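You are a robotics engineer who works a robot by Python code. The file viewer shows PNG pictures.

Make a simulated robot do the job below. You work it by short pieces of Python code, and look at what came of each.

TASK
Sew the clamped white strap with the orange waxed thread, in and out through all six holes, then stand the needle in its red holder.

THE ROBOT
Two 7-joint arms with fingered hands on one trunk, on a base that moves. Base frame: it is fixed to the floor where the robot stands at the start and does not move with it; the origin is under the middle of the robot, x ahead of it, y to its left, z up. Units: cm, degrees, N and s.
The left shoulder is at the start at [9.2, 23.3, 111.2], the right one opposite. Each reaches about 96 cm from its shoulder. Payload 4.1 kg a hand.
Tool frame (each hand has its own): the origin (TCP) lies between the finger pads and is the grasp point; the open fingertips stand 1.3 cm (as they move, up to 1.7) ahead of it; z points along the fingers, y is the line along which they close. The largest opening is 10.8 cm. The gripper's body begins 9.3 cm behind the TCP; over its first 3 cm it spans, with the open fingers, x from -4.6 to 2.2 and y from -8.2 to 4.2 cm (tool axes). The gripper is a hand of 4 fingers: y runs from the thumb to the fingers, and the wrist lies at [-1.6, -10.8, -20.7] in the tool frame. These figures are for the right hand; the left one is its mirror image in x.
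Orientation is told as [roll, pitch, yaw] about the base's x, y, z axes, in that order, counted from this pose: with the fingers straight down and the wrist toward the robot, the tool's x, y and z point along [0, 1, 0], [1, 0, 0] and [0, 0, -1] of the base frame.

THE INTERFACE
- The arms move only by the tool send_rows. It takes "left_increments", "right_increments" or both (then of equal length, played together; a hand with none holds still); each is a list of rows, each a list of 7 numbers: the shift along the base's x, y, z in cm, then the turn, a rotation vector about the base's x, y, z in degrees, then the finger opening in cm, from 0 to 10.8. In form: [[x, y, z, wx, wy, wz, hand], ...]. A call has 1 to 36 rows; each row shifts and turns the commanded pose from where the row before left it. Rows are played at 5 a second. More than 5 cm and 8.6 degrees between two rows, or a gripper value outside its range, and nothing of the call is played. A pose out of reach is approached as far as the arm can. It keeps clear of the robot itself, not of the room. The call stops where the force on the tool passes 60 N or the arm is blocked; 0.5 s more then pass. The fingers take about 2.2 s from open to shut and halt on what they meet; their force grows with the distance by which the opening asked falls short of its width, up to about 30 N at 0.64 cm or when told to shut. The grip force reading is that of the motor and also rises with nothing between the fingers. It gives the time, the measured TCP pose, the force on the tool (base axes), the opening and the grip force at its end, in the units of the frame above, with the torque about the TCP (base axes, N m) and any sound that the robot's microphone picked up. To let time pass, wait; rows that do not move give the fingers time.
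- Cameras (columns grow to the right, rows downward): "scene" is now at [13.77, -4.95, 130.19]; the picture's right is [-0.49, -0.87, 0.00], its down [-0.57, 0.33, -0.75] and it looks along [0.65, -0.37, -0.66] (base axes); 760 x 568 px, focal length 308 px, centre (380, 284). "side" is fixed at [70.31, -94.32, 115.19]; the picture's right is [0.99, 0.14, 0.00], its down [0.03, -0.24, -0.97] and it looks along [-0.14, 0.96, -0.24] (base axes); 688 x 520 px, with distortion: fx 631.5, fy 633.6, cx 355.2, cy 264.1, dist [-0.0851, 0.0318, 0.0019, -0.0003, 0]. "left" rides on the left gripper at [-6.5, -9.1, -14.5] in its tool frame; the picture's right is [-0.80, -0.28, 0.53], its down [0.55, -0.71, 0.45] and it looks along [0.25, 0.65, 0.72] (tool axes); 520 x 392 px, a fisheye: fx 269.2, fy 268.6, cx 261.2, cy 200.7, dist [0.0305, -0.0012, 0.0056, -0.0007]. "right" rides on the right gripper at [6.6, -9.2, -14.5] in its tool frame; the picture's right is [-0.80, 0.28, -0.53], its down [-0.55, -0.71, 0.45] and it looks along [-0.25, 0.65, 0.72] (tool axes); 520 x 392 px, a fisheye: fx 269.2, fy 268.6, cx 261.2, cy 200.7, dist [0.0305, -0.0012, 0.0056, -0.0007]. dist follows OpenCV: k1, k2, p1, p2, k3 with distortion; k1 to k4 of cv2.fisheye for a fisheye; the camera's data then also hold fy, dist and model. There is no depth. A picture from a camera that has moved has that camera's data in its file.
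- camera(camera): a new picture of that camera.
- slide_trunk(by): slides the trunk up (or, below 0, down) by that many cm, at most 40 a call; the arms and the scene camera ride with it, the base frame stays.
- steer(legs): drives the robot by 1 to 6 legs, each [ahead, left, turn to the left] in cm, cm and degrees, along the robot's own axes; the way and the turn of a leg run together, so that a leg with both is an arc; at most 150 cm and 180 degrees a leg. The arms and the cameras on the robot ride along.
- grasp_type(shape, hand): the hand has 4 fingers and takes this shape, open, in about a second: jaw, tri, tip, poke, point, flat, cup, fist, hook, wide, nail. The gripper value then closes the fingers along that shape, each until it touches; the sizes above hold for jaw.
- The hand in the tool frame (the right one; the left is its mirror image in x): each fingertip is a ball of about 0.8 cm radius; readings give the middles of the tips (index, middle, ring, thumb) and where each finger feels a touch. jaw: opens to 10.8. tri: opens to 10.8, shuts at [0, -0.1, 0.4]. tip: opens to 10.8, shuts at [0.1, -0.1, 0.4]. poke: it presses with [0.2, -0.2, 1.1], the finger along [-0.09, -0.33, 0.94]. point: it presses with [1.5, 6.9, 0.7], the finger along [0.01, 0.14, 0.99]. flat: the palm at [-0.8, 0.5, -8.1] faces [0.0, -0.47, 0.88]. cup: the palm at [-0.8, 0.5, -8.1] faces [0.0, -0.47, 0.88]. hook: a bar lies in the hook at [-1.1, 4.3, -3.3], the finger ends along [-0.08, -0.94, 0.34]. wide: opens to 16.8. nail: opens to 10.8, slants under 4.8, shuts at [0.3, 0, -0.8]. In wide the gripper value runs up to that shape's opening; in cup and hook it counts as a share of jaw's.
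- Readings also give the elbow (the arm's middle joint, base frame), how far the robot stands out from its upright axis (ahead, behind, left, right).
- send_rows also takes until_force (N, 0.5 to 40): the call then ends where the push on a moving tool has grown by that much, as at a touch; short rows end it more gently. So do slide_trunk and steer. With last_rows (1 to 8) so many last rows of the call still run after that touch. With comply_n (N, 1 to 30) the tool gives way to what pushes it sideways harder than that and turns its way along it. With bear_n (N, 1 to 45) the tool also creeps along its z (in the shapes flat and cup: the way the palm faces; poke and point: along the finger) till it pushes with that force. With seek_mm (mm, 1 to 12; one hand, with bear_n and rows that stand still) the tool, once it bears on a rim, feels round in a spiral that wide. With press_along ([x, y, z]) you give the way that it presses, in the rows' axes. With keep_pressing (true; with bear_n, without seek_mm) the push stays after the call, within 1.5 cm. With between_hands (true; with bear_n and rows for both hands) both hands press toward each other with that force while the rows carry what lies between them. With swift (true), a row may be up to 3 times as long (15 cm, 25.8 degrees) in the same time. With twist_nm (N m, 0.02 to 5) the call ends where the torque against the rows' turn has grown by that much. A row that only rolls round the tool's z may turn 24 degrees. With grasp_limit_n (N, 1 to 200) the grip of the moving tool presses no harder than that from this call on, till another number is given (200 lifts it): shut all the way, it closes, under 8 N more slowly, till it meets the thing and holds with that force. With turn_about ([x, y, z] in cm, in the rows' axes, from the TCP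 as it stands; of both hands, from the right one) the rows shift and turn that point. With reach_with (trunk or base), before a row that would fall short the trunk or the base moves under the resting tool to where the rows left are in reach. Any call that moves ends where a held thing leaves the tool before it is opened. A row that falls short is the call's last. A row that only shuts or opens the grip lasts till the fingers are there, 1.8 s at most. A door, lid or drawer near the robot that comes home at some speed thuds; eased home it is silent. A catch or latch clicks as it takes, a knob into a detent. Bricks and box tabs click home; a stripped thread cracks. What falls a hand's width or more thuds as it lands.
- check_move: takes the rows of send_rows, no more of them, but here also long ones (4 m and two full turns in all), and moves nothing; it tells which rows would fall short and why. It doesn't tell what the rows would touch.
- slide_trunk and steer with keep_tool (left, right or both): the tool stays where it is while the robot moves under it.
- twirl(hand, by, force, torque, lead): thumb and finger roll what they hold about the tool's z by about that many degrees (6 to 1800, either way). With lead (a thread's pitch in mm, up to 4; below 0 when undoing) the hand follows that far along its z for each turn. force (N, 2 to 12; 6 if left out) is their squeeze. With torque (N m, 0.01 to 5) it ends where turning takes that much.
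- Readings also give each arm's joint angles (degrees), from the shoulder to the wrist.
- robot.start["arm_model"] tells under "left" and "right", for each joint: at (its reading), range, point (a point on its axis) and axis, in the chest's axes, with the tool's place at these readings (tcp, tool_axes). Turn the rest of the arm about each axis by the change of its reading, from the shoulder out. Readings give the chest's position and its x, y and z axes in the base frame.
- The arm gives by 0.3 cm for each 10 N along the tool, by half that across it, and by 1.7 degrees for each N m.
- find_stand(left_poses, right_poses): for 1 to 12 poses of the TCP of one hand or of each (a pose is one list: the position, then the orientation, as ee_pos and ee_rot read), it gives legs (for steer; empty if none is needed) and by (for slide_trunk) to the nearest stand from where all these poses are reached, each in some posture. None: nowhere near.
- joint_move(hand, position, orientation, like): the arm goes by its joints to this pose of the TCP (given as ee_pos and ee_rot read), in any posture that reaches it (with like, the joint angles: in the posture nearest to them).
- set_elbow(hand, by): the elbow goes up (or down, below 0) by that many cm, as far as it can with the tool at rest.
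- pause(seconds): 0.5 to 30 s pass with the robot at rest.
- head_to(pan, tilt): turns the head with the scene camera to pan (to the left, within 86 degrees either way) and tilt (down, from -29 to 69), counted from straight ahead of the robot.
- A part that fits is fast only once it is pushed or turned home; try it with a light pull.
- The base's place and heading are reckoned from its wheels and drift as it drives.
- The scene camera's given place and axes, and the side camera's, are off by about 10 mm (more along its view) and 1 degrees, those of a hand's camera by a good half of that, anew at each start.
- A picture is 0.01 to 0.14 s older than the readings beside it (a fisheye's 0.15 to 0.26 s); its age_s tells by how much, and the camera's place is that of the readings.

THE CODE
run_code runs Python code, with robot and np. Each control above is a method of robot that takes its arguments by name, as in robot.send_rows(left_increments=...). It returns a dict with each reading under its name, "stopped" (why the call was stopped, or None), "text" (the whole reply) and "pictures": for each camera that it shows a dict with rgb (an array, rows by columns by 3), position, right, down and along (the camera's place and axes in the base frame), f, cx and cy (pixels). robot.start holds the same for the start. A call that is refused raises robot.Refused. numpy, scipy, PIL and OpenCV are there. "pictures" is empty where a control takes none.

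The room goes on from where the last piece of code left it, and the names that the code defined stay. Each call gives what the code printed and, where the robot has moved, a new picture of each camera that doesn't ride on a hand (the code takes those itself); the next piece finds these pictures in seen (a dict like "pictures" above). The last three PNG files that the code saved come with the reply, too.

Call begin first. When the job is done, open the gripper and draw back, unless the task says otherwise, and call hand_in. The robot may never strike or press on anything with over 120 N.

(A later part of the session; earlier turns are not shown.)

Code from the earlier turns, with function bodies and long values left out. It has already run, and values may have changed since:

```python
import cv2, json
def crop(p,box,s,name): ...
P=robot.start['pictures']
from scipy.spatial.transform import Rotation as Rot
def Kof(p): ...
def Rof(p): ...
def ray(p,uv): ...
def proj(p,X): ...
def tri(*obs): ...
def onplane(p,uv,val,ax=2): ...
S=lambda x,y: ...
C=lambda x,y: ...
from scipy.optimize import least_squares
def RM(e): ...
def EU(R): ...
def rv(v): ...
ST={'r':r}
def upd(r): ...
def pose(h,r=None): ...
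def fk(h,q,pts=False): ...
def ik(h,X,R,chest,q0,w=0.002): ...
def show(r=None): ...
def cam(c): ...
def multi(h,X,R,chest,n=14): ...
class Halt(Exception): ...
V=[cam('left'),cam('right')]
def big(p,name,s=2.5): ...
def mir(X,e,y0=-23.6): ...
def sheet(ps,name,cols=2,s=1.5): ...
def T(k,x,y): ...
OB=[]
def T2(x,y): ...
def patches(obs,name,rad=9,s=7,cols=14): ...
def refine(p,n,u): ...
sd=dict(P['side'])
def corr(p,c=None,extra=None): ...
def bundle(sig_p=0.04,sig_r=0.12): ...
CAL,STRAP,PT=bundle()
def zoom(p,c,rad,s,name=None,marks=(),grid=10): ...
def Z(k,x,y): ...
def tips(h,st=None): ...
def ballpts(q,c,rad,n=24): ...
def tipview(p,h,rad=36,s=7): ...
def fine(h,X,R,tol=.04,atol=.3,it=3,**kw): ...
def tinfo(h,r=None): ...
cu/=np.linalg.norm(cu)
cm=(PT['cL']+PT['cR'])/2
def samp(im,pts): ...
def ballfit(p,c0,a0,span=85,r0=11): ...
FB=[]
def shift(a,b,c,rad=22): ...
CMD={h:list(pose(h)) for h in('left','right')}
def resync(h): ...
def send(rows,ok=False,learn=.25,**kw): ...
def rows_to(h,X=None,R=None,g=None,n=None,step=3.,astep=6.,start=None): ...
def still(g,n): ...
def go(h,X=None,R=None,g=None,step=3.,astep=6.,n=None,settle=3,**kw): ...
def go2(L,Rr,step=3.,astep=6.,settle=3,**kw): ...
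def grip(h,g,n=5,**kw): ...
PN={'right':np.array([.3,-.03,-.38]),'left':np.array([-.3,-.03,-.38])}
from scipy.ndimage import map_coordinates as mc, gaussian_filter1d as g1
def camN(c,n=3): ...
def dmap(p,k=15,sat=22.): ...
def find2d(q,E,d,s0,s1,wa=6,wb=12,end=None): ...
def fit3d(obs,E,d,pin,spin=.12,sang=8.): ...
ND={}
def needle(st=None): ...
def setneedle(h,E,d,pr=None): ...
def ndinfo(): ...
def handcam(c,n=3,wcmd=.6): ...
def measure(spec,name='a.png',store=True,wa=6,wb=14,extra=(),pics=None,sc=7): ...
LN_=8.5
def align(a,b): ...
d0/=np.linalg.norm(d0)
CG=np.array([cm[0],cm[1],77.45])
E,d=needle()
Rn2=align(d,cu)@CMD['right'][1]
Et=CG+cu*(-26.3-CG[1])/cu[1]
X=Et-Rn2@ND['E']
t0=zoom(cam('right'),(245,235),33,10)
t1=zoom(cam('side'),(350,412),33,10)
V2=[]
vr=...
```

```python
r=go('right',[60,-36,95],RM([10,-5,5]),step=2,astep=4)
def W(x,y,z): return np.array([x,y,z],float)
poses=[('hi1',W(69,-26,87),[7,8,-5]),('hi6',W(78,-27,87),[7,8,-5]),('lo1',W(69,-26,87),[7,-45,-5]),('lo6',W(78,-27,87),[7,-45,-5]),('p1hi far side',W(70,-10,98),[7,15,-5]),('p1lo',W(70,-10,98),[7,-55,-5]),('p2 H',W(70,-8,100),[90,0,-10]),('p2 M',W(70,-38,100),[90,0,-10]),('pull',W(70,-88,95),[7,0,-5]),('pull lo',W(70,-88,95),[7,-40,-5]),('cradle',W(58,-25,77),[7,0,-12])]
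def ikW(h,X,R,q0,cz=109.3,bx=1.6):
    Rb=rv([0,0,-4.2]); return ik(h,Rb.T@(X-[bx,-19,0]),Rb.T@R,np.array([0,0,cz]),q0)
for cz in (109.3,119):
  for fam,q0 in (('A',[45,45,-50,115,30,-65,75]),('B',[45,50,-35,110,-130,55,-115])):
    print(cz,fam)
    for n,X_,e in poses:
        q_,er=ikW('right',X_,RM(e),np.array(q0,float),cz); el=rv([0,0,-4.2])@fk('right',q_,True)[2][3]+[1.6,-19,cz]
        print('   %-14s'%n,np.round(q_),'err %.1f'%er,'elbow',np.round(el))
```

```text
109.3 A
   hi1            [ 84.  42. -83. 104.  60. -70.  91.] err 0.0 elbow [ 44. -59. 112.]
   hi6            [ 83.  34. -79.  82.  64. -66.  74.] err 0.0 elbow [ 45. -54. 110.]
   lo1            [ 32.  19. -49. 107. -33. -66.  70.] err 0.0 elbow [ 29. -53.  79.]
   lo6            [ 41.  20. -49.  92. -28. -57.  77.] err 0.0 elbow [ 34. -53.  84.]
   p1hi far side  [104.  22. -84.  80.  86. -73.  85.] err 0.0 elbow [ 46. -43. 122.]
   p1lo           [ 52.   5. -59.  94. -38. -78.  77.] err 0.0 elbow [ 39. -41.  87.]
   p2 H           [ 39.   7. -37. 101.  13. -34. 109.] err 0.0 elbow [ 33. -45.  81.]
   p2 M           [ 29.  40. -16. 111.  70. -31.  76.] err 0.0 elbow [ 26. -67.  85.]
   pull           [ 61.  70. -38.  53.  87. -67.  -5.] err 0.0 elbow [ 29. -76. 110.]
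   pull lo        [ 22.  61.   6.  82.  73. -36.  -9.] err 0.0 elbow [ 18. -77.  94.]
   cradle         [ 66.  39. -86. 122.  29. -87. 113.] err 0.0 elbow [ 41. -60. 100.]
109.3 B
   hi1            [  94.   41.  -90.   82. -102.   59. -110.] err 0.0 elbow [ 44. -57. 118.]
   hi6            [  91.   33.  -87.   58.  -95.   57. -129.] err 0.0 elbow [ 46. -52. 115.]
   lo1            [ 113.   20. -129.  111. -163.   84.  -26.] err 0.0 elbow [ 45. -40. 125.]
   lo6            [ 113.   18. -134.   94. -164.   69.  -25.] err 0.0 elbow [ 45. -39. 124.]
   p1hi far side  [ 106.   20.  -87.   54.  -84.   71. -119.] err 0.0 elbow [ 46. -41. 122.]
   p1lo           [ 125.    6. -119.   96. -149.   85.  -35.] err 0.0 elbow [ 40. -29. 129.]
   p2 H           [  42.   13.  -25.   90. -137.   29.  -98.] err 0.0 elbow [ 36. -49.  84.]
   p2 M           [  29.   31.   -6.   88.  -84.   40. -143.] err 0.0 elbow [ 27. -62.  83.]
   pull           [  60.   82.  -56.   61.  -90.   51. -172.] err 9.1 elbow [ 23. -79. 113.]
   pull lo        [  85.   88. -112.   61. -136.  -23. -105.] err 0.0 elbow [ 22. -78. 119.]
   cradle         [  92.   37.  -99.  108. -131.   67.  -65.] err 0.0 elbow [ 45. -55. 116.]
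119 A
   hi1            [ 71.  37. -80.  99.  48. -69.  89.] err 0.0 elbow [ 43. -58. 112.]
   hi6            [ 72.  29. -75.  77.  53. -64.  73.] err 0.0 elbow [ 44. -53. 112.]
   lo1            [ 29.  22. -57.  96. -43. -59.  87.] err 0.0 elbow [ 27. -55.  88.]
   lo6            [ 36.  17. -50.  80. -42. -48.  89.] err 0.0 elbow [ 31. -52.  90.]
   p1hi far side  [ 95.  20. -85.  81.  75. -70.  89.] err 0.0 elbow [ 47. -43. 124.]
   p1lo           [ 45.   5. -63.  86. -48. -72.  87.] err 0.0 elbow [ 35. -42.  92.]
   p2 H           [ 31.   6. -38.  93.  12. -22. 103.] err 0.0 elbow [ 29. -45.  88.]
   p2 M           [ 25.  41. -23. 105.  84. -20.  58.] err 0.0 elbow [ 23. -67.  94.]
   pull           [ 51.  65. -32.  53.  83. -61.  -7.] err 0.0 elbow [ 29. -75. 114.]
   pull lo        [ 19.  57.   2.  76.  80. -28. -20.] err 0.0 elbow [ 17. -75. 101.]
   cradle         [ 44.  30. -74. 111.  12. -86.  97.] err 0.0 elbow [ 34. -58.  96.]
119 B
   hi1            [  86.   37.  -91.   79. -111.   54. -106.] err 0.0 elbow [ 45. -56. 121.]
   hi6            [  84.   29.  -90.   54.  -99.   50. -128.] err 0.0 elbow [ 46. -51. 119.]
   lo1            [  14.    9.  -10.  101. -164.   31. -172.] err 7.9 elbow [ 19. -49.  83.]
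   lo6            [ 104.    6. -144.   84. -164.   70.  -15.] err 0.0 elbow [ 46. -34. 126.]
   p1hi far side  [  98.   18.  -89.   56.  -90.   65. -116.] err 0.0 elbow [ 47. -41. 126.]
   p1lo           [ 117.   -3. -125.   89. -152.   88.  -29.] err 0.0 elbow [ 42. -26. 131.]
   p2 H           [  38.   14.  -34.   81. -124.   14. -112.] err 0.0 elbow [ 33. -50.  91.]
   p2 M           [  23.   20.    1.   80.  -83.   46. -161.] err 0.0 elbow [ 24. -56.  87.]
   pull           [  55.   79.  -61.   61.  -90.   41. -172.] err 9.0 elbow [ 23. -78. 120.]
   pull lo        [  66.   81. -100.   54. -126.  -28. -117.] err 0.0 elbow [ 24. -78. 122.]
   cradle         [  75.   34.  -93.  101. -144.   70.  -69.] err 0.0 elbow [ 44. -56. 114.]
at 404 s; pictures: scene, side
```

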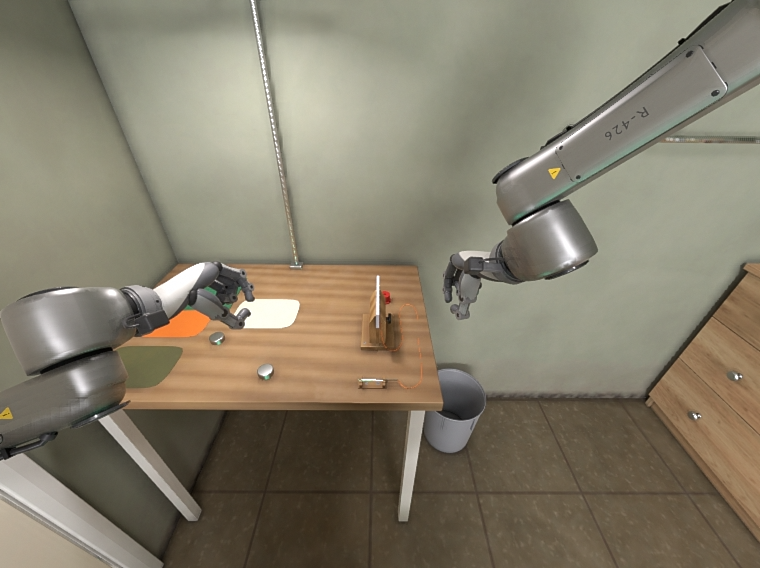

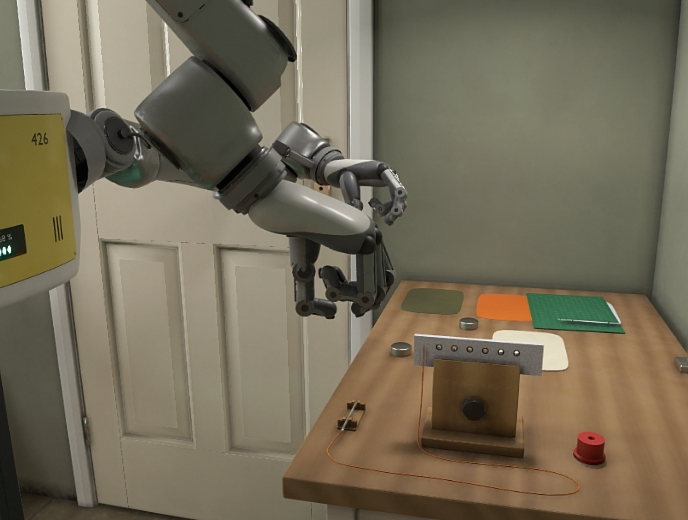

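```python
r=go('right',[55,-60,103],RM([25,-20,-5]),step=2.5,astep=4); show()
q_,er=ikW('right',W(58,-60,104),RM([25,-20,-5]),np.array([45,45,-50,115,30,-65,75.])); print(q_,er)
r=upd(robot.joint_move(hand='right',position=[58,-60,104],orientation=[25,-20,-5],like=list(map(float,q_)))); show()
r=upd(robot.slide_trunk(by=6)); r=upd(robot.pause(seconds=.6)); resync('left'); resync('right'); show(); print(r['chest position'],r['robot x, y, heading'])
```

```text
t 407.9 stopped None
  left [59.94, -0.18, 97.08] [-29.6, -25.1, -4.8] F [0.0, -0.1, -0.1] w 1.37 gf 0.1 nail q [20.3, 73.7, -24.5, 140.3, 28.6, -46.1, 82.1] elb [23.5, 38.78, 99.17]
  right [54.88, -59.89, 103.02] [25.1, -19.9, -5.2] F [-0.2, -0.1, 0.0] w 1.4 gf 0.0 nail q [133.0, 111.0, -140.7, 113.3, -69.4, 16.6, -163.9] elb [6.59, -79.77, 121.59]
[ 12.58  92.27  -5.41 127.75  67.07 -37.15  60.45] 0.0009173448824859419
t 412.7 stopped None
  left [59.94, -0.18, 97.08] [-29.7, -25.1, -4.8] F [0.7, 0.1, 1.1] w 1.37 gf 0.0 nail q [19.9, 73.3, -24.6, 140.2, 28.1, -46.0, 82.0] elb [23.37, 39.01, 99.68]
  right [58.07, -60.05, 104.1] [25.1, -19.9, -5.0] F [0.5, 0.7, 0.8] w 1.4 gf 0.1 nail q [12.5, 92.4, -4.6, 128.3, 67.0, -37.6, 61.0] elb [9.32, -81.65, 111.74]
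t 414.6 stopped None
  left [59.97, -0.24, 103.13] [-29.6, -25.1, -4.7] F [-0.6, 0.3, 0.1] w 1.37 gf 0.1 nail q [20.5, 73.9, -24.8, 140.3, 28.4, -46.0, 82.4] elb [23.78, 38.83, 105.28]
  right [58.0, -60.12, 109.99] [25.1, -19.9, -5.0] F [0.4, -0.3, 0.6] w 1.4 gf 0.0 nail q [12.9, 92.8, -4.5, 128.2, 67.7, -37.8, 60.9] elb [9.42, -81.58, 117.45]
[1.46, -19.18, 114.86] [1.22, -19.12, -4.0]
at 415 s; pictures: scene, side
```

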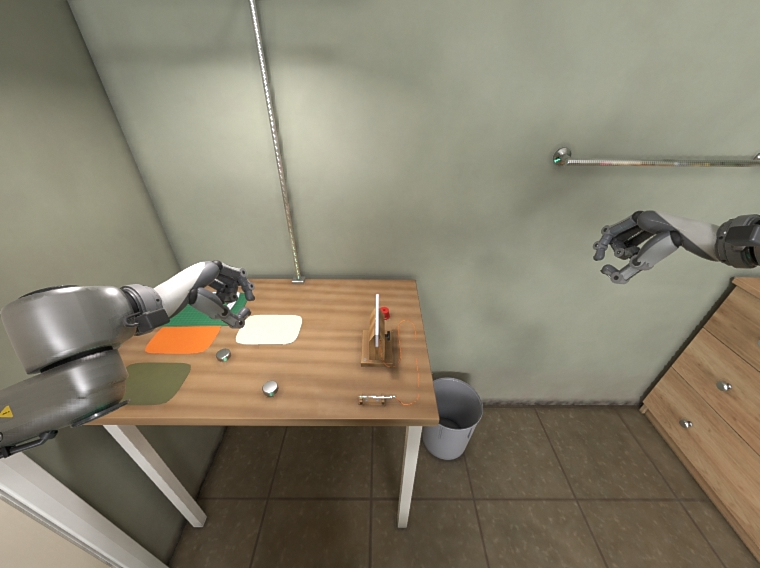

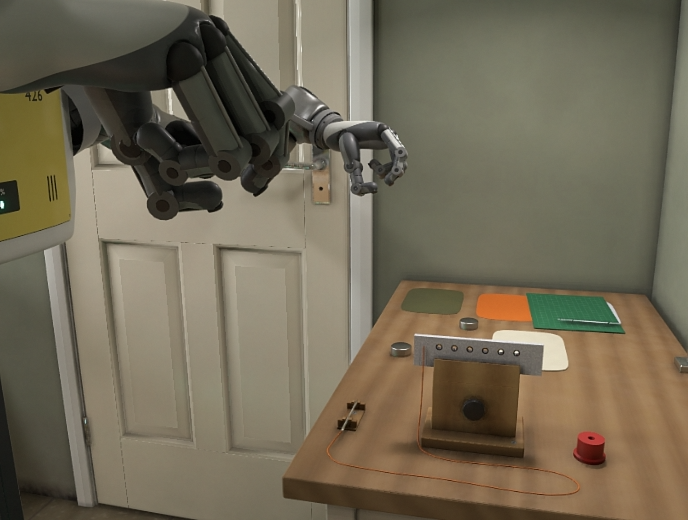

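```python
r=go('left',[68,-12,100],RM([-15,-25,-4.7]),step=2,astep=4); show()
r=upd(robot.head_to(pan=62,tilt=25)); r=upd(robot.pause(seconds=.5)); sc=cam('scene'); big(sc,'a.png',1.6)
s_=cam('side'); sheet([zoom(P['side'],(310,170),60,5),zoom(s_,(310,170),60,5)],'b.png',2,1)
r=upd(robot.head_to(pan=0,tilt=38))
```

```text
t 417.5 stopped None
  left [68.07, -11.84, 100.0] [-15.0, -24.9, -5.0] F [-0.1, 0.1, -0.5] w 1.37 gf 0.0 nail q [46.6, 49.4, -47.5, 127.8, 15.7, -74.2, 78.6] elb [39.26, 26.08, 100.42]
  right [58.11, -60.06, 110.02] [25.1, -19.9, -5.1] F [0.6, -0.1, -0.3] w 1.4 gf 0.0 nail q [12.6, 92.9, -4.2, 128.3, 67.7, -37.7, 61.0] elb [9.41, -81.84, 117.66]
at 421 s; pictures: scene, side, a.png, b.png
```

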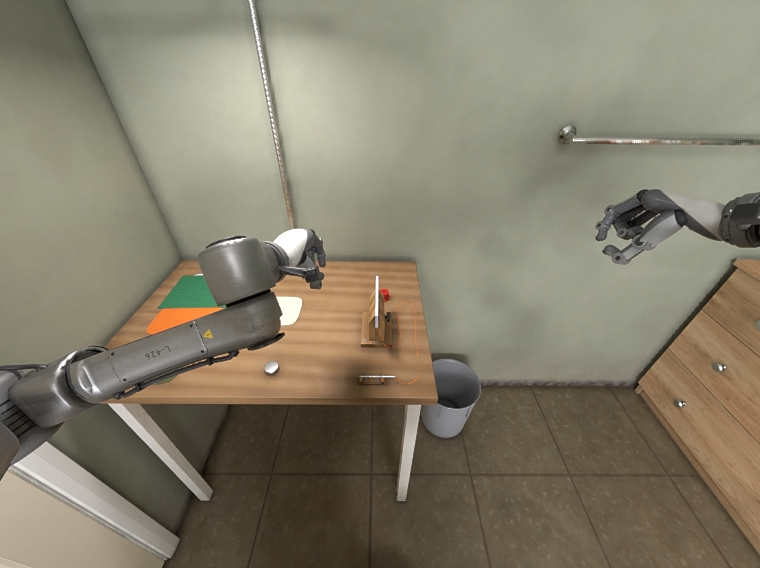

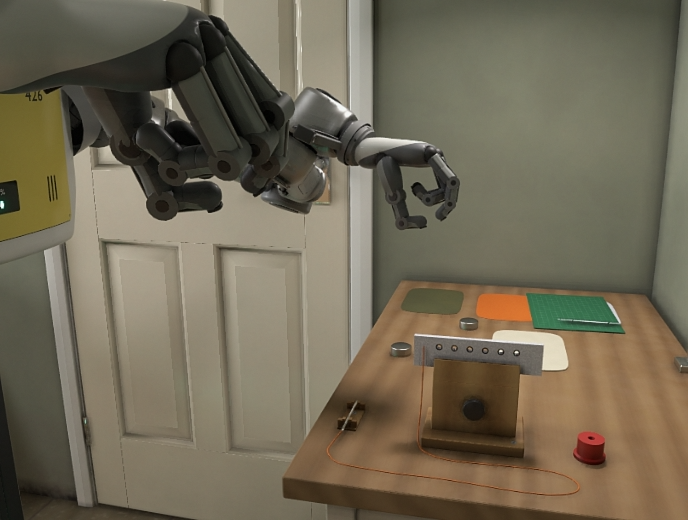

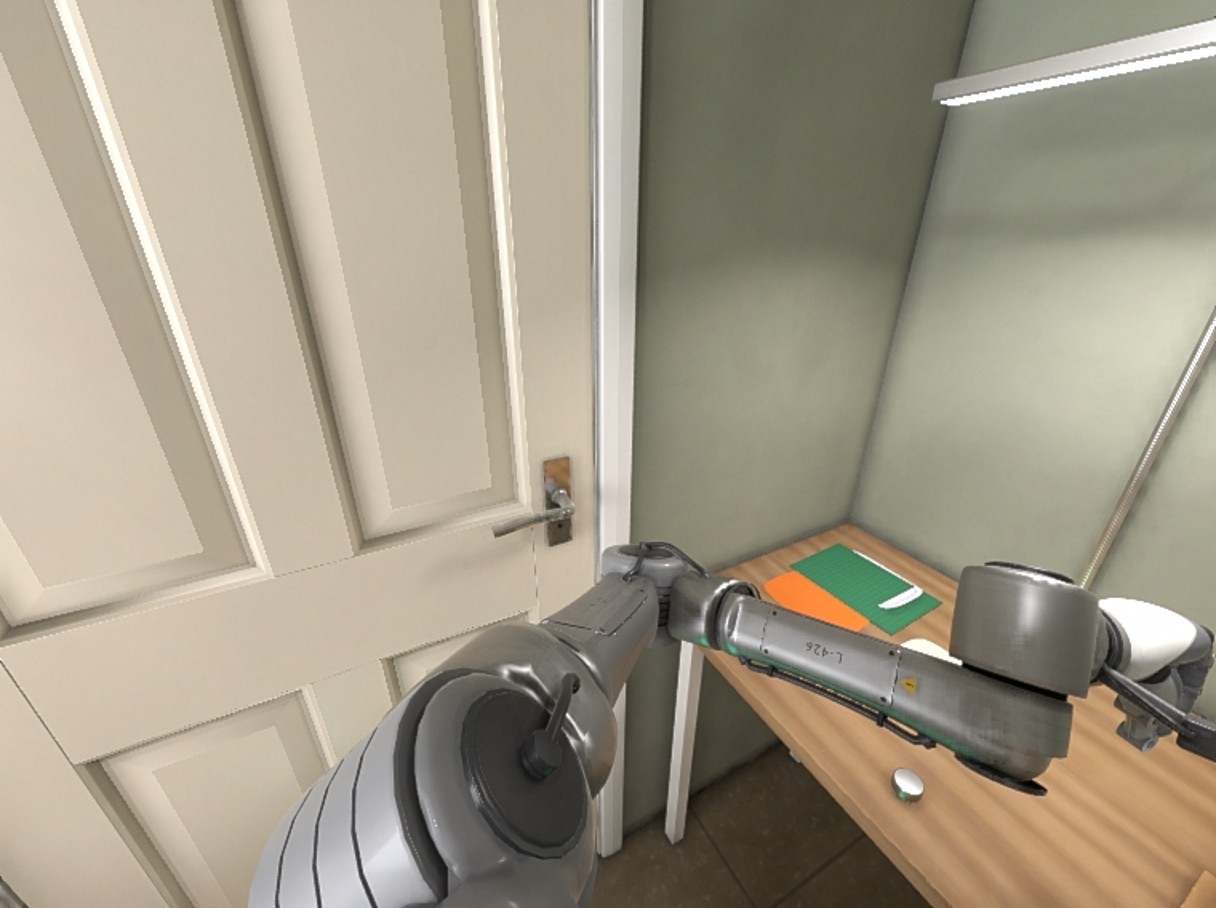

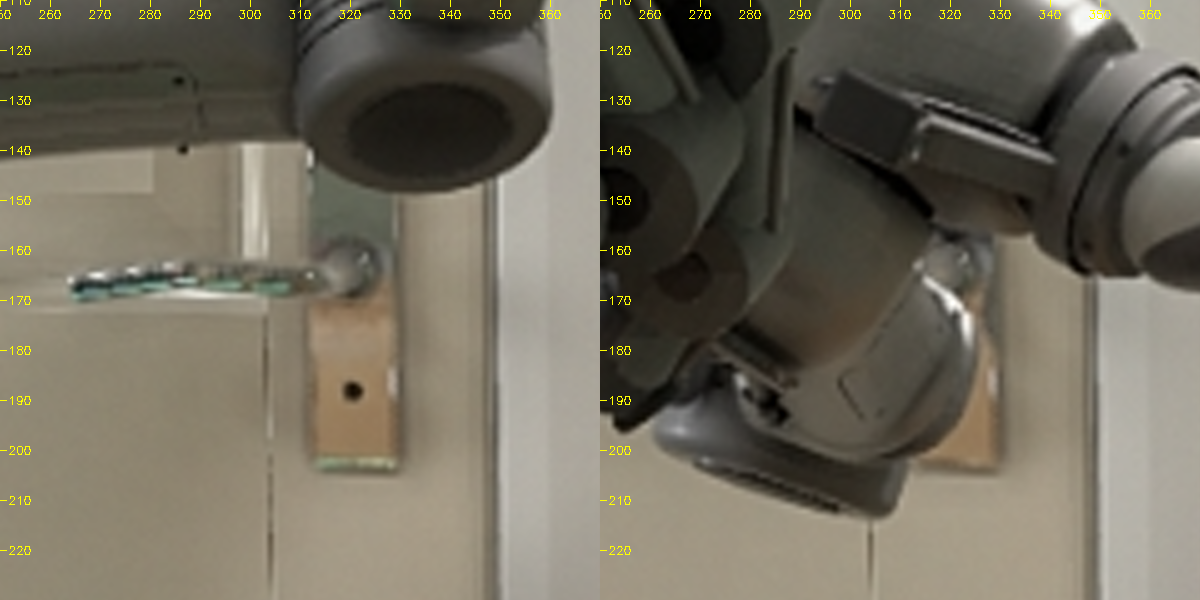

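```python
print('handle end',tri((sc,(495/1.6,531/1.6)),(corr(sd),(264,168))),'keyhole',tri((sc,(560/1.6,527/1.6)),(corr(sd),(320.5,188))))
print('frame foot',onplane(sc,(600/1.6,857/1.6),0))
def safe_go(h,X_,R_,**kw):
    c=robot.check_move(**{h+'_increments':rows_to(h,X_,R_,step=2.5,astep=6)[:36]})
    if 'every row' not in c['text']: print('skip',h,X_,c['text'][:260]); return None
    return go(h,X_,R_,**kw)
def calview(h,X_,e):
    r=safe_go(h,X_,RM(e),step=2,astep=5,settle=5)
    if r is None: return
    p=camN(h,2); p['dcmd']=CMD[h][0]-pose(h)[0]; V2.append(p); print(h,X_,e,p['dcmd'],r[h+'_joint angles'],r[h+'_elbow'])
vr=[([72,-31,95],[50,-25,-5]),([70,-30,95],[88,0,-5]),([76,-30,95],[80,0,20]),([76,-30,93],[40,10,35]),([74,-30,93],[5,15,35]),([76,-33,92],[10,20,55]),([68,-32,93],[60,30,10])]
n0=len(V2)
r=go('left',[70,-2,100],RM([-25,-25,-4.7]),step=2,astep=4); print(r['left_elbow'])
for X_,e in vr: calview('right',X_,e)
r=go('right',[68,-45,99],RM([25,-20,-5]),step=2,astep=5)
for X_,e in vr[:5]+[([70,-28,93],[7,12,-5]),([72,-28,93],[7,-45,-5]),([62,-30,93],[10,5,10])]:
    X_,e=mir(X_,e,-23.2); calview('left',X_,e)
    if ST['r']['left_elbow'][1]>33: print('elbow!'); break
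sheet(V2[n0:],'a.png',4,.9)
```

```text
handle end (array([ 28.84,  44.22, 101.39]), array([0.08, 0.08])) keyhole (array([40.58, 48.2 , 96.16]), array([0.41, 0.41]))
frame foot [45.8  47.05  0.  ]
[31.22, 34.83, 102.85]
right [72, -31, 95] [50, -25, -5] [ 0.02 -0.03 -0.11] [32.1, 34.0, -32.8, 108.9, 27.2, -35.7, 66.3] [28.09, -63.17, 89.18]
right [70, -30, 95] [88, 0, -5] [ 0.02 -0.16 -0.11] [31.8, 39.9, -36.5, 104.7, 68.8, -14.4, 72.3] [27.3, -66.03, 90.8]
right [76, -30, 95] [80, 0, 20] [-0.03 -0.16 -0.08] [52.5, 30.2, -25.0, 62.8, 118.6, -59.4, 13.7] [38.74, -58.85, 98.01]
right [76, -30, 93] [40, 10, 35] [-0.03 -0.06  0.1 ] [70.5, 30.2, -43.8, 56.7, 100.7, -74.3, 8.4] [44.08, -55.26, 108.07]
right [74, -30, 93] [5, 15, 35] [-0.05 -0.04  0.07] [75.0, 34.4, -59.1, 80.6, 76.4, -75.7, 21.2] [44.18, -56.76, 111.47]
right [76, -33, 92] [10, 20, 55] [-0.07 -0.05  0.03] [79.4, 27.3, -57.2, 56.2, 89.1, -83.0, -12.5] [45.96, -51.25, 112.63]
right [68, -32, 93] [60, 30, 10] [-0.08  0.08  0.07] [55.7, 48.5, -46.0, 92.5, 100.7, -58.4, 62.5] [35.56, -67.5, 104.87]
left [72.0, -15.399999999999999, 95] [-50, -25, -3] [ 0.02 -0.04  0.04] [31.9, 41.4, -37.0, 110.9, 23.8, -31.0, 75.4] [33.82, 24.69, 91.54]
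left [70.0, -16.4, 95] [-88, 0, -3] [-0.01 -0.02  0.07] [33.7, 47.4, -44.8, 106.2, 61.5, -5.3, 84.1] [33.69, 26.88, 94.34]
left [76.0, -16.4, 95] [-80, 0, -28] [ 0.01 -0.02 -0.06] [77.4, 44.8, -112.0, 63.6, 41.7, 53.9, 130.4] [47.36, 18.28, 112.6]
left [76.0, -16.4, 93] [-40, 10, -43] [-0.01 -0.09 -0.08] [92.7, 37.7, -128.6, 51.1, 11.2, 55.4, 140.2] [49.65, 11.21, 120.97]
left [74.0, -16.4, 93] [-5, 15, -43] [ 0.07 -0.01 -0.05] [110.7, 34.8, -140.4, 69.3, -14.1, 33.8, 151.6] [47.98, 6.87, 132.41]
skip left [70.0, -18.4, 93] left hand would fall short: row 4, 5, 6, 7 (row 4: joint 3, 7 at its end (1 is at the shoulder); short by 0.7 cm and 6.0 degrees; another posture of the arm reaches the last pose; with reach_with the robot looks for a place from which the rows are in reach)
le
left [72.0, -18.4, 93] [-7, -45, -3] [-0.01 -0.    0.04] [87.0, 42.2, -119.1, 111.1, -12.2, -82.0, 138.8] [49.0, 15.03, 118.73]
left [62.0, -16.4, 93] [-10, 5, -18] [-0.08 -0.11  0.  ] [111.5, 53.2, -125.9, 122.9, 45.8, -33.0, 109.4] [43.76, 17.41, 133.86]
at 475 s; pictures: scene, side, a.png
```

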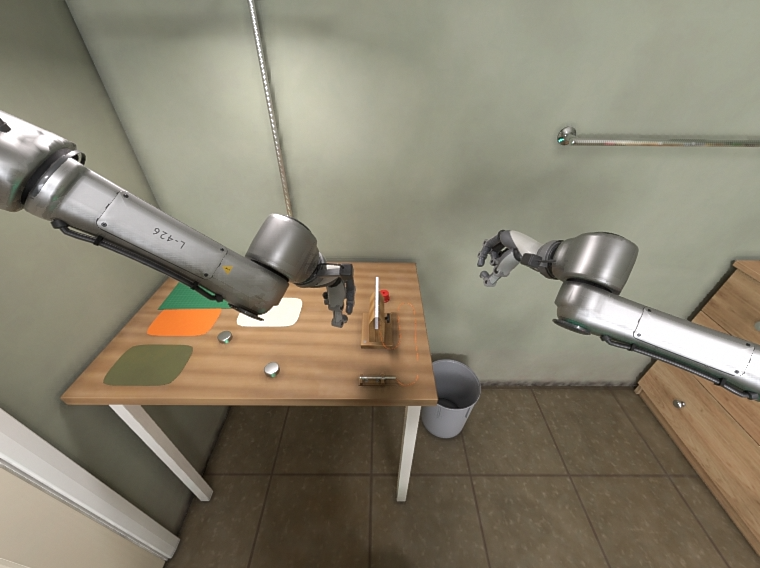

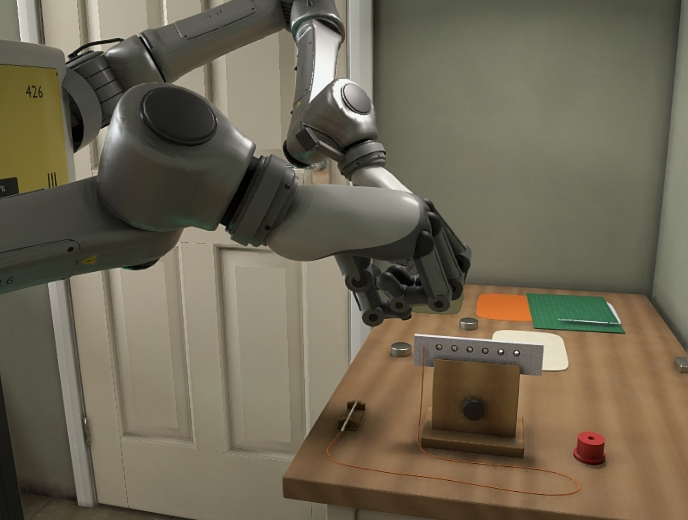

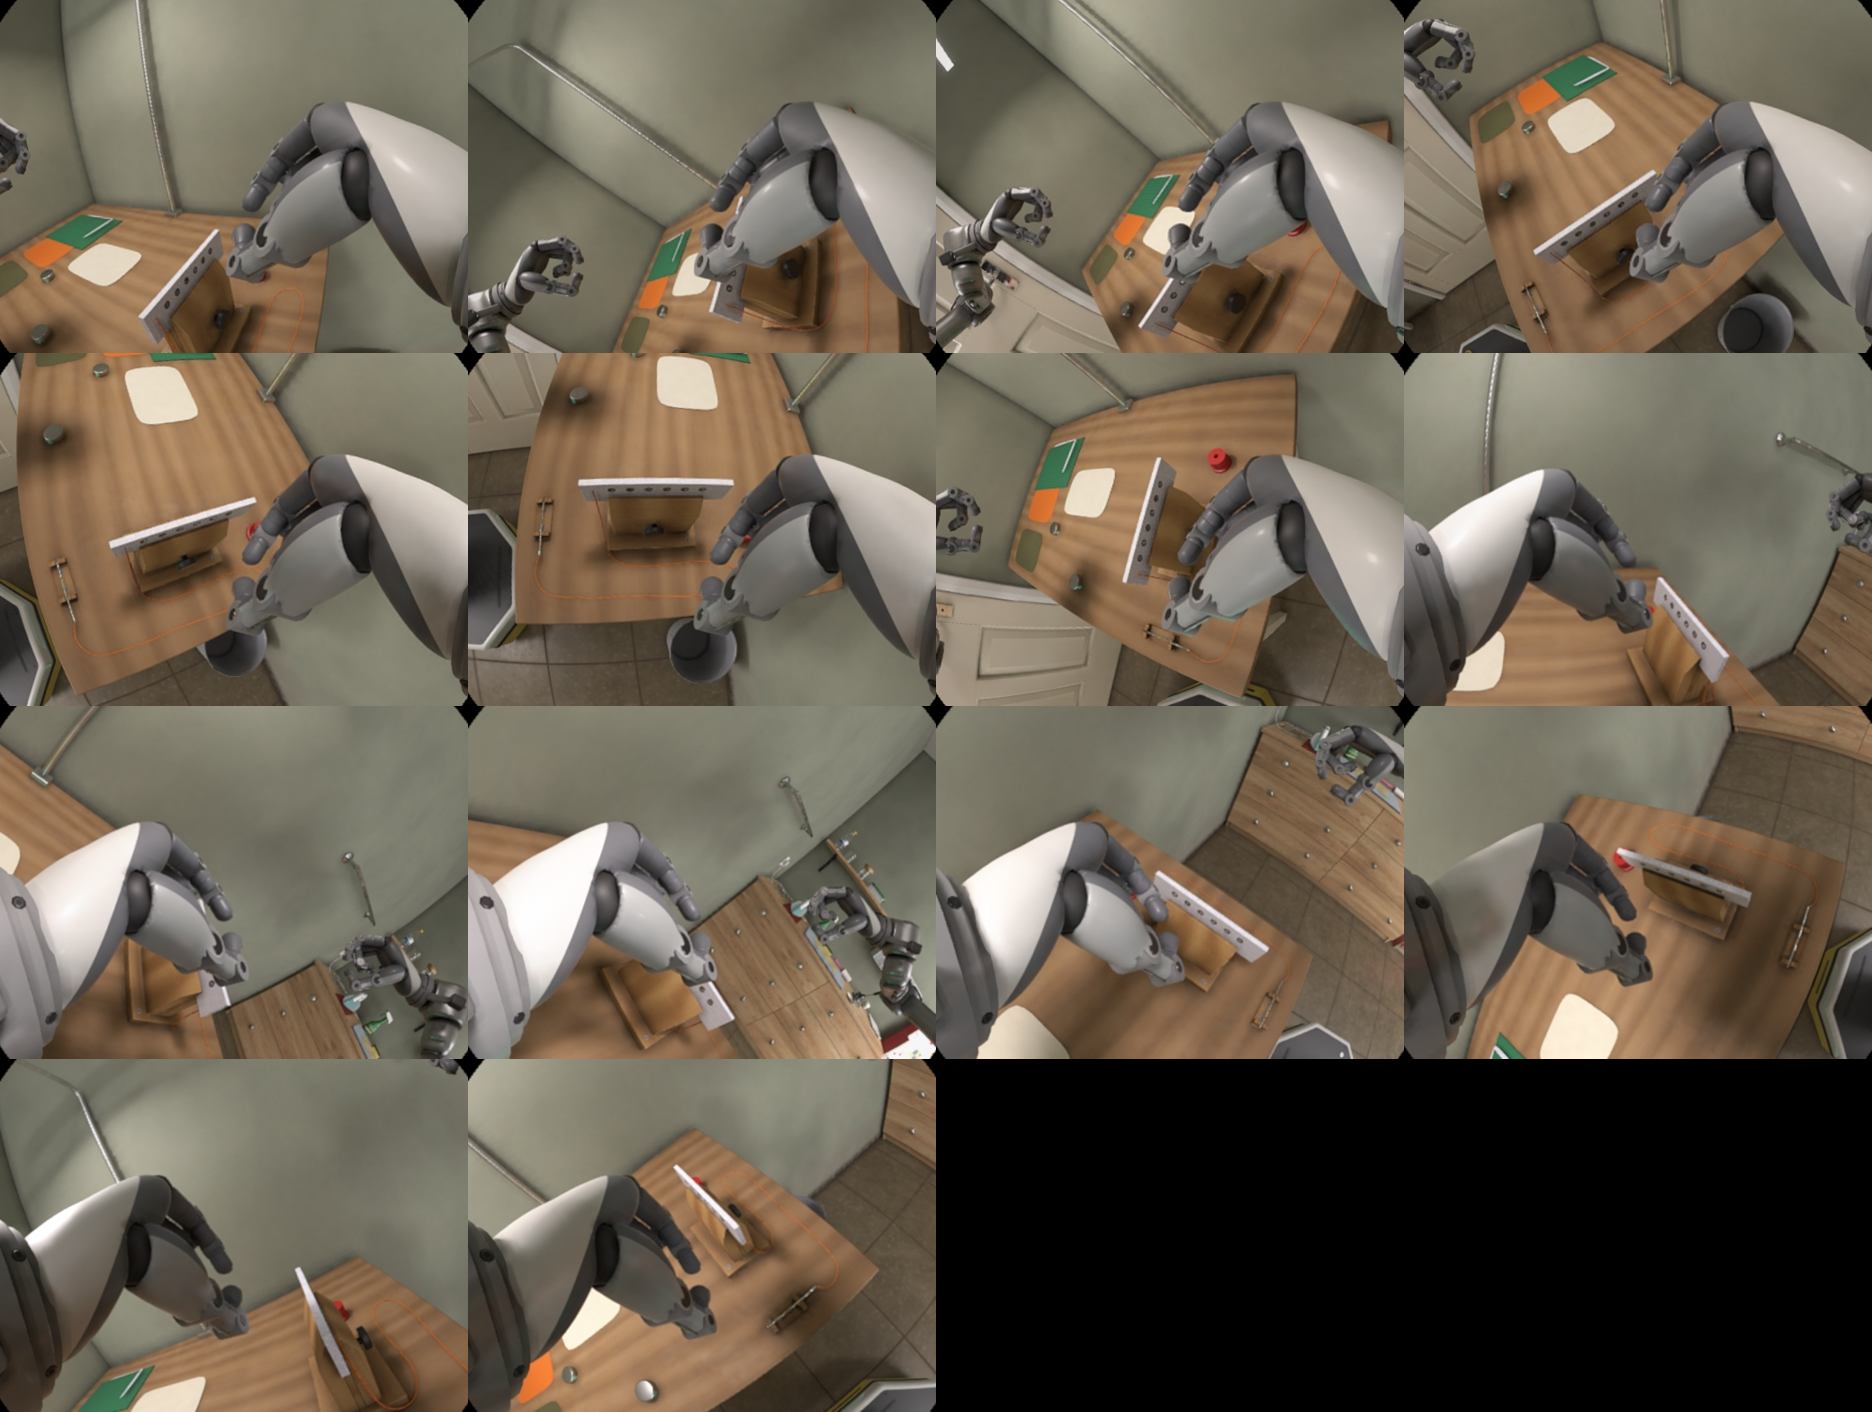

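```python
def axes():
    a=np.radians(STRAP[3]); return np.array([np.cos(a),np.sin(a),0]),np.array([-np.sin(a),np.cos(a),0])
def hole(i,side=0):
    u,v=axes(); return STRAP[:3]+u*STRAP[4]*i+v*STRAP[5]/2*side
def holefit(q,i,side,rs=.3):
    u,v=axes(); c=hole(i,side); g=np.arange(-.85,.851,.025); X,Z_=np.meshgrid(g,g)
    uv=proj(q,(c+X[...,None]*u+Z_[...,None]*[0,0,1]).reshape(-1,3)).reshape(*X.shape,2)
    im=mc(q['rgb'].astype(np.float32).mean(2),[uv[...,1],uv[...,0]],order=3)
    k=np.arange(-.55,.551,.025); rr=np.hypot(*np.meshgrid(k,k)); tpl=-(np.clip((.36-rr)/.08+.5,0,1)*(.55+.45*np.clip((rr-.17)/.08+.5,0,1))).astype(np.float32)
    m=cv2.matchTemplate(im.astype(np.float32),tpl,cv2.TM_CCOEFF_NORMED); j=np.unravel_index(m.argmax(),m.shape); o=(np.array(j)-(m.shape[0]-1)/2)*.025
    return proj(q,c+u*o[1]+[0,0,o[0]])[0],m.max(),o[::-1]
def inhand(c,uv):
    x,y=uv if c=='right' else (522-uv[0],uv[1]-4)
    return cv2.pointPolygonTest(np.array([[243,300],[250,250],[255,215],[335,110],[390,100],[530,160],[530,400],[480,330],[330,330]],np.float32),(float(x),float(y)),False)>0
base=len(V); new=[]
for p in V2:
    V.append(p); k=len(V)-1; q=corr(p); u,v=axes(); side=1 if np.dot(q['position']-hole(2),v)>0 else -1
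    for i in range(6):
        dv=q['position']-hole(i); cs=abs(dv@v)/np.linalg.norm(dv); uv=proj(q,hole(i,side))[0]
        if cs>.33 and 8<uv[0]<512 and 8<uv[1]<384 and not inhand(p['name'],uv):
            w,sc_,o=holefit(q,i,side)
            if sc_>.62: new.append([k,('HL' if side>0 else 'HR')+str(i),w])
    for n in ('sFL','sBR','hold'):
        uv=proj(q,PT[n])[0]
        if 8<uv[0]<512 and 8<uv[1]<384 and not inhand(p['name'],uv):
            w=refine(p,n,uv)
            if np.linalg.norm(w-uv)<3: new.append([k,n,w])
patches(new,'a.png',cols=14,rad=8,s=7); print(len(new))
```

```text
59
at 475 s; pictures: a.png
```

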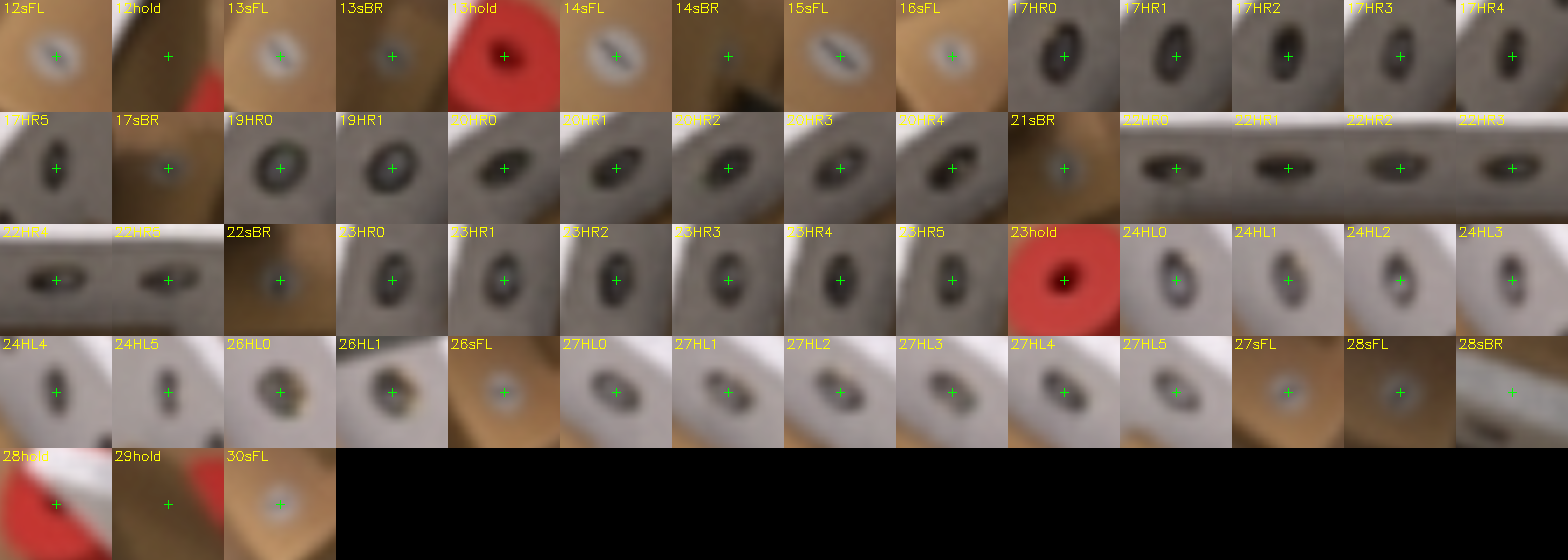

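```python
bad={(12,'hold'),(14,'sBR'),(28,'sBR'),(28,'hold'),(29,'hold')}
OB+= [o for o in new if (o[0],o[1]) not in bad]
for p in V2:
    if not p.get('blend'): p['position']=p['position']+.6*p['dcmd']; p['blend']=True
def bundle2():
    names=sorted({o[1] for o in OB if o[1][0]!='H'}); cams=['left','right','side','scene']; ks=sorted({o[0] for o in OB})
    x0=np.r_[np.concatenate([CAL[c] for c in cams]),STRAP,np.ravel([PT[n] for n in names]),np.zeros(6*len(ks))]
    grp={k:([o[1] for o in OB if o[0]==k],np.array([o[2] for o in OB if o[0]==k])) for k in ks}
    sig=np.array([[.06 if k<12 else .04]*3+[.1]*3 for k in ks])
    def unpack(x):
        C_={c:x[6*i:6*i+6] for i,c in enumerate(cams)}; s=x[24:30]; a=np.radians(s[3]); u=np.array([np.cos(a),np.sin(a),0]); v=np.array([-np.sin(a),np.cos(a),0])
        Pt={n:x[30+3*i:33+3*i] for i,n in enumerate(names)}
        for i in range(6): Pt['HL%d'%i]=s[:3]+u*s[4]*i+v*s[5]/2; Pt['HR%d'%i]=s[:3]+u*s[4]*i-v*s[5]/2
        return C_,s,Pt,x[30+3*len(names):].reshape(-1,6)
    def f(x,det=False):
        C_,s,Pt,E=unpack(x); res=[]
        for j,k in enumerate(ks):
            ns,uv=grp[k]; q=corr(V[k],C_[V[k]['name']],E[j]); d=proj(q,[Pt[n] for n in ns])-uv
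            if det: print(k,V[k]['name'],len(ns),np.sqrt((d**2).mean()).round(2),E[j])
            res.append((d/np.array([[1.2 if n[0] in 'tm' else .35] for n in ns])).ravel())
        off={h:np.mean([c-proj(corr(a,C_[h]),t)[0] for a,t,c in FB if a['name']==h],0) for h in('left','right')}
        if det: print(off)
        res.append((off['left']*[-1,1]-off['right'])/.8)
        res.append((E/sig).ravel()); res.append(x[:24]/np.r_[[.5]*3,[.6]*3,[.5]*3,[.6]*3,[1.5]*3,[1.5]*3,[1]*3,[1]*3])
        return np.concatenate(res)
    s=least_squares(f,x0,loss='soft_l1',f_scale=2,max_nfev=15); f(s.x,True)
    sdv=np.sqrt(np.diag(np.linalg.inv(s.jac.T@s.jac)))
    C_,st,Pt,E=unpack(s.x); print(C_,'\n',st,'sd',sdv[:12],sdv[24:30]); print({n:Pt[n] for n in names}); return C_,st,Pt
CAL,STRAP,PT=bundle2()
```

```text
0 left 10 0.24 [-0.01 -0.02  0.03 -0.05  0.03  0.  ]
1 right 12 0.14 [-0.08 -0.01 -0.   -0.01  0.1  -0.03]
2 right 11 0.29 [-0.02 -0.13 -0.   -0.06  0.07 -0.13]
3 right 11 0.4 [-0.02 -0.06 -0.04 -0.03  0.02 -0.08]
4 right 12 0.41 [-0.03  0.03 -0.05 -0.04 -0.05  0.08]
5 right 12 0.37 [-0.05  0.02  0.03  0.14  0.05  0.07]
6 left 8 0.4 [-0.06 -0.05  0.01 -0.07  0.02 -0.  ]
7 left 10 0.3 [ 0.03  0.01  0.03  0.01 -0.05  0.05]
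8 left 10 0.13 [ 0.02 -0.02  0.   -0.02 -0.04 -0.02]
9 left 4 0.59 [ 0.06 -0.04 -0.02 -0.03 -0.03  0.09]
10 side 11 0.22 [-0.  0.  0. -0.  0. -0.]
11 right 5 0.54 [ 0.04  0.07  0.01  0.08 -0.02  0.01]
12 right 1 0.19 [-0.03  0.03  0.    0.07  0.07  0.03]
13 right 3 0.14 [-0.04 -0.01 -0.01 -0.02  0.18 -0.01]
14 right 1 0.08 [-0.01  0.01 -0.01  0.03  0.03  0.  ]
15 right 1 0.18 [ 0.03 -0.    0.03 -0.04 -0.09  0.04]
16 right 1 0.14 [ 0.01 -0.02 -0.   -0.07 -0.03 -0.02]
17 right 7 0.11 [-0.    0.01 -0.02  0.04 -0.02  0.02]
19 right 2 0.15 [-0.01 -0.01  0.01 -0.04  0.03 -0.02]
20 right 5 0.11 [ 0.03  0.02  0.01  0.03 -0.08  0.03]
21 right 1 0.15 [ 0.02 -0.01  0.   -0.05 -0.06  0.  ]
22 right 7 0.16 [ 0.11  0.    0.01 -0.01 -0.22 -0.02]
23 right 7 0.07 [ 0.03  0.   -0.   -0.01 -0.08  0.02]
24 left 6 0.1 [ 0.01  0.06 -0.03  0.26 -0.03 -0.01]
26 left 3 0.1 [-0.02  0.   -0.    0.01  0.05 -0.05]
27 left 7 0.13 [ 0.02 -0.01  0.01 -0.07 -0.03 -0.01]
28 left 1 0.14 [ 0.01  0.02 -0.01  0.06 -0.04 -0.01]
30 left 1 0.1 [-0.01  0.01 -0.    0.04  0.04 -0.01]
{'left': array([1.96, 1.45]), 'right': array([-0.93,  1.1 ])}
{'left': array([ 0.08, -0.03, -0.79,  0.75, -0.69,  0.08]), 'right': array([-0.51,  0.41,  0.49,  0.34,  0.33, -0.46]), 'side': array([-0.54,  0.09,  0.55, -0.05,  0.16, -0.17]), 'scene': array([-0., -0., -0., -0., -0., -0.])} 
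 [ 69.26 -22.95  87.41  -4.78   1.79   0.67] sd [0.08 0.09 0.08 0.15 0.13 0.14 0.06 0.06 0.06 0.11 0.12 0.1 ] [0.05 0.03 0.04 0.13 0.01 0.04]
{'cL': array([ 58.47, -19.79,  76.32]), 'cR': array([ 58.26, -22.18,  76.32]), 'hold': array([ 86.93, -26.44,  78.39]), 'mat': array([101.9 ,  16.41,  76.01]), 'sBR': array([ 78.21, -26.72,  77.47]), 'sFL': array([ 69.21, -19.94,  77.4 ]), 'tFL': array([113.18,  42.03,  75.57]), 'tFR': array([106.39, -39.94,  75.4 ]), 'tNR': array([ 52.82, -34.92,  75.73])}
at 475 s; pictures: none, as the robot has not moved
```

```python
PN={'right':np.array([.28,-.06,-.42]),'left':np.array([-.28,-.06,-.42])}
NT={'right':np.array([1,-.13,.08]),'left':np.array([-1,-.13,.08])}
def frame(a,b):
    a=a/np.linalg.norm(a); b=b-a*(a@b); b/=np.linalg.norm(b); return np.array([a,b,np.cross(a,b)]).T
def handR(h,idx,app,nt=None):
    """idx: world direction of the needle toward the index side; app: rough world direction of tool z"""
    nt=NT[h] if nt is None else nt
    return frame(np.array(idx,float),np.array(app,float))@frame(nt,np.array([0,0,1.])).T
U_,V_=axes(); Zv=np.array([0,0,1.])
def pitchdir(p): return -Zv*np.cos(np.radians(p))-U_*np.sin(np.radians(p))
def tcp_at(h,pt,R): return np.array(pt)-R@PN[h]
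r=upd(robot.joint_move(hand='left',position=[70,-6,101],orientation=list(map(float,EU(handR('left',-V_,pitchdir(-40))))),like=[35,35,-55,120,-20,-65,80])); r=upd(robot.pause(seconds=.5)); resync('left'); show()
C1=np.array([70,-12,101.])
RL=handR('left',-V_,pitchdir(-55)); RR=handR('right',V_,pitchdir(12)); print(EU(RL),EU(RR))
r=go('left',tcp_at('left',C1+2.85*V_,RL),RL,step=2,astep=4)
r=go('right',tcp_at('right',C1-9*V_,RR)+[0,0,2],RR,step=2,astep=4); show()
for s in (5,3,1.5,0):
    r=go('right',tcp_at('right',C1-s*V_,RR),RR,step=.7,until_force=4); print(s,pose('right')[0]-CMD['right'][0],pose('left')[0]-CMD['left'][0],r['right_mean force'],[x for x in r['text'].split('\n') if 'short' in x or 'itself' in x])
show()
r=upd(robot.head_to(pan=0,tilt=30))
sheet([cam('left'),cam('right')],'a.png',2,1.7); s_=cam('side'); zoom(s_,proj(corr(s_),C1+[-8,0,5])[0],150,3,'b.png');
```

```text
t 478.3 stopped None
  left [69.9, -6.0, 101.0] [-10.8, -38.9, 4.9] F [-0.5, 0.3, 0.4] w 1.37 gf 0.1 nail q [50.5, 58.5, -62.7, 127.1, -6.3, -76.2, 96.2] elb [38.0, 29.86, 105.45]
  right [68.14, -44.99, 98.86] [24.9, -20.1, -5.1] F [-0.5, 0.1, -0.2] w 1.4 gf 0.1 nail q [42.5, 65.3, -45.5, 121.6, 29.8, -48.6, 80.8] elb [25.59, -76.2, 106.04]
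[-14.75 -53.75   7.78] [  2.93  12.48 -12.34]
t 484.0 stopped None
  left [70.81, -8.96, 100.79] [-14.5, -53.9, 7.6] F [0.5, 0.0, -0.5] w 1.37 gf 0.0 nail q [45.8, 51.1, -65.1, 119.5, -30.9, -74.3, 101.6] elb [38.34, 26.92, 100.2]
  right [69.22, -21.3, 102.56] [2.7, 12.4, -12.4] F [-1.3, 0.1, 0.0] w 1.4 gf 0.0 nail q [83.0, 28.6, -59.8, 94.8, 62.6, -98.6, 86.0] elb [46.16, -51.53, 115.73]
5 [0.06 0.03 0.03] [ 0.14 -0.01  0.02] [0.04, 0.02, -0.03] []
3 [ 0.1  -0.11 -0.06] [ 0.14 -0.01  0.02] [-0.09, 0.32, 0.25] []
1.5 [ 0.09  0.02 -0.03] [ 0.14 -0.01  0.02] [0.37, 0.25, 0.29] []
0 [ 0.08 -0.04  0.01] [ 0.14 -0.01  0.02] [-0.27, 0.11, 0.01] []
t 491.0 stopped None
  left [70.81, -8.96, 100.79] [-14.4, -53.8, 7.7] F [-0.2, -0.2, 0.2] w 1.37 gf 0.0 nail q [46.0, 51.1, -65.0, 119.7, -30.5, -74.5, 101.4] elb [38.22, 26.79, 100.33]
  right [70.02, -12.3, 100.58] [2.7, 12.4, -12.5] F [-0.9, 0.3, -0.7] w 1.4 gf 0.0 nail q [87.0, 16.8, -63.4, 82.9, 60.8, -95.9, 87.9] elb [47.02, -42.86, 115.66]
at 492 s; pictures: scene, side, a.png, b.png
```

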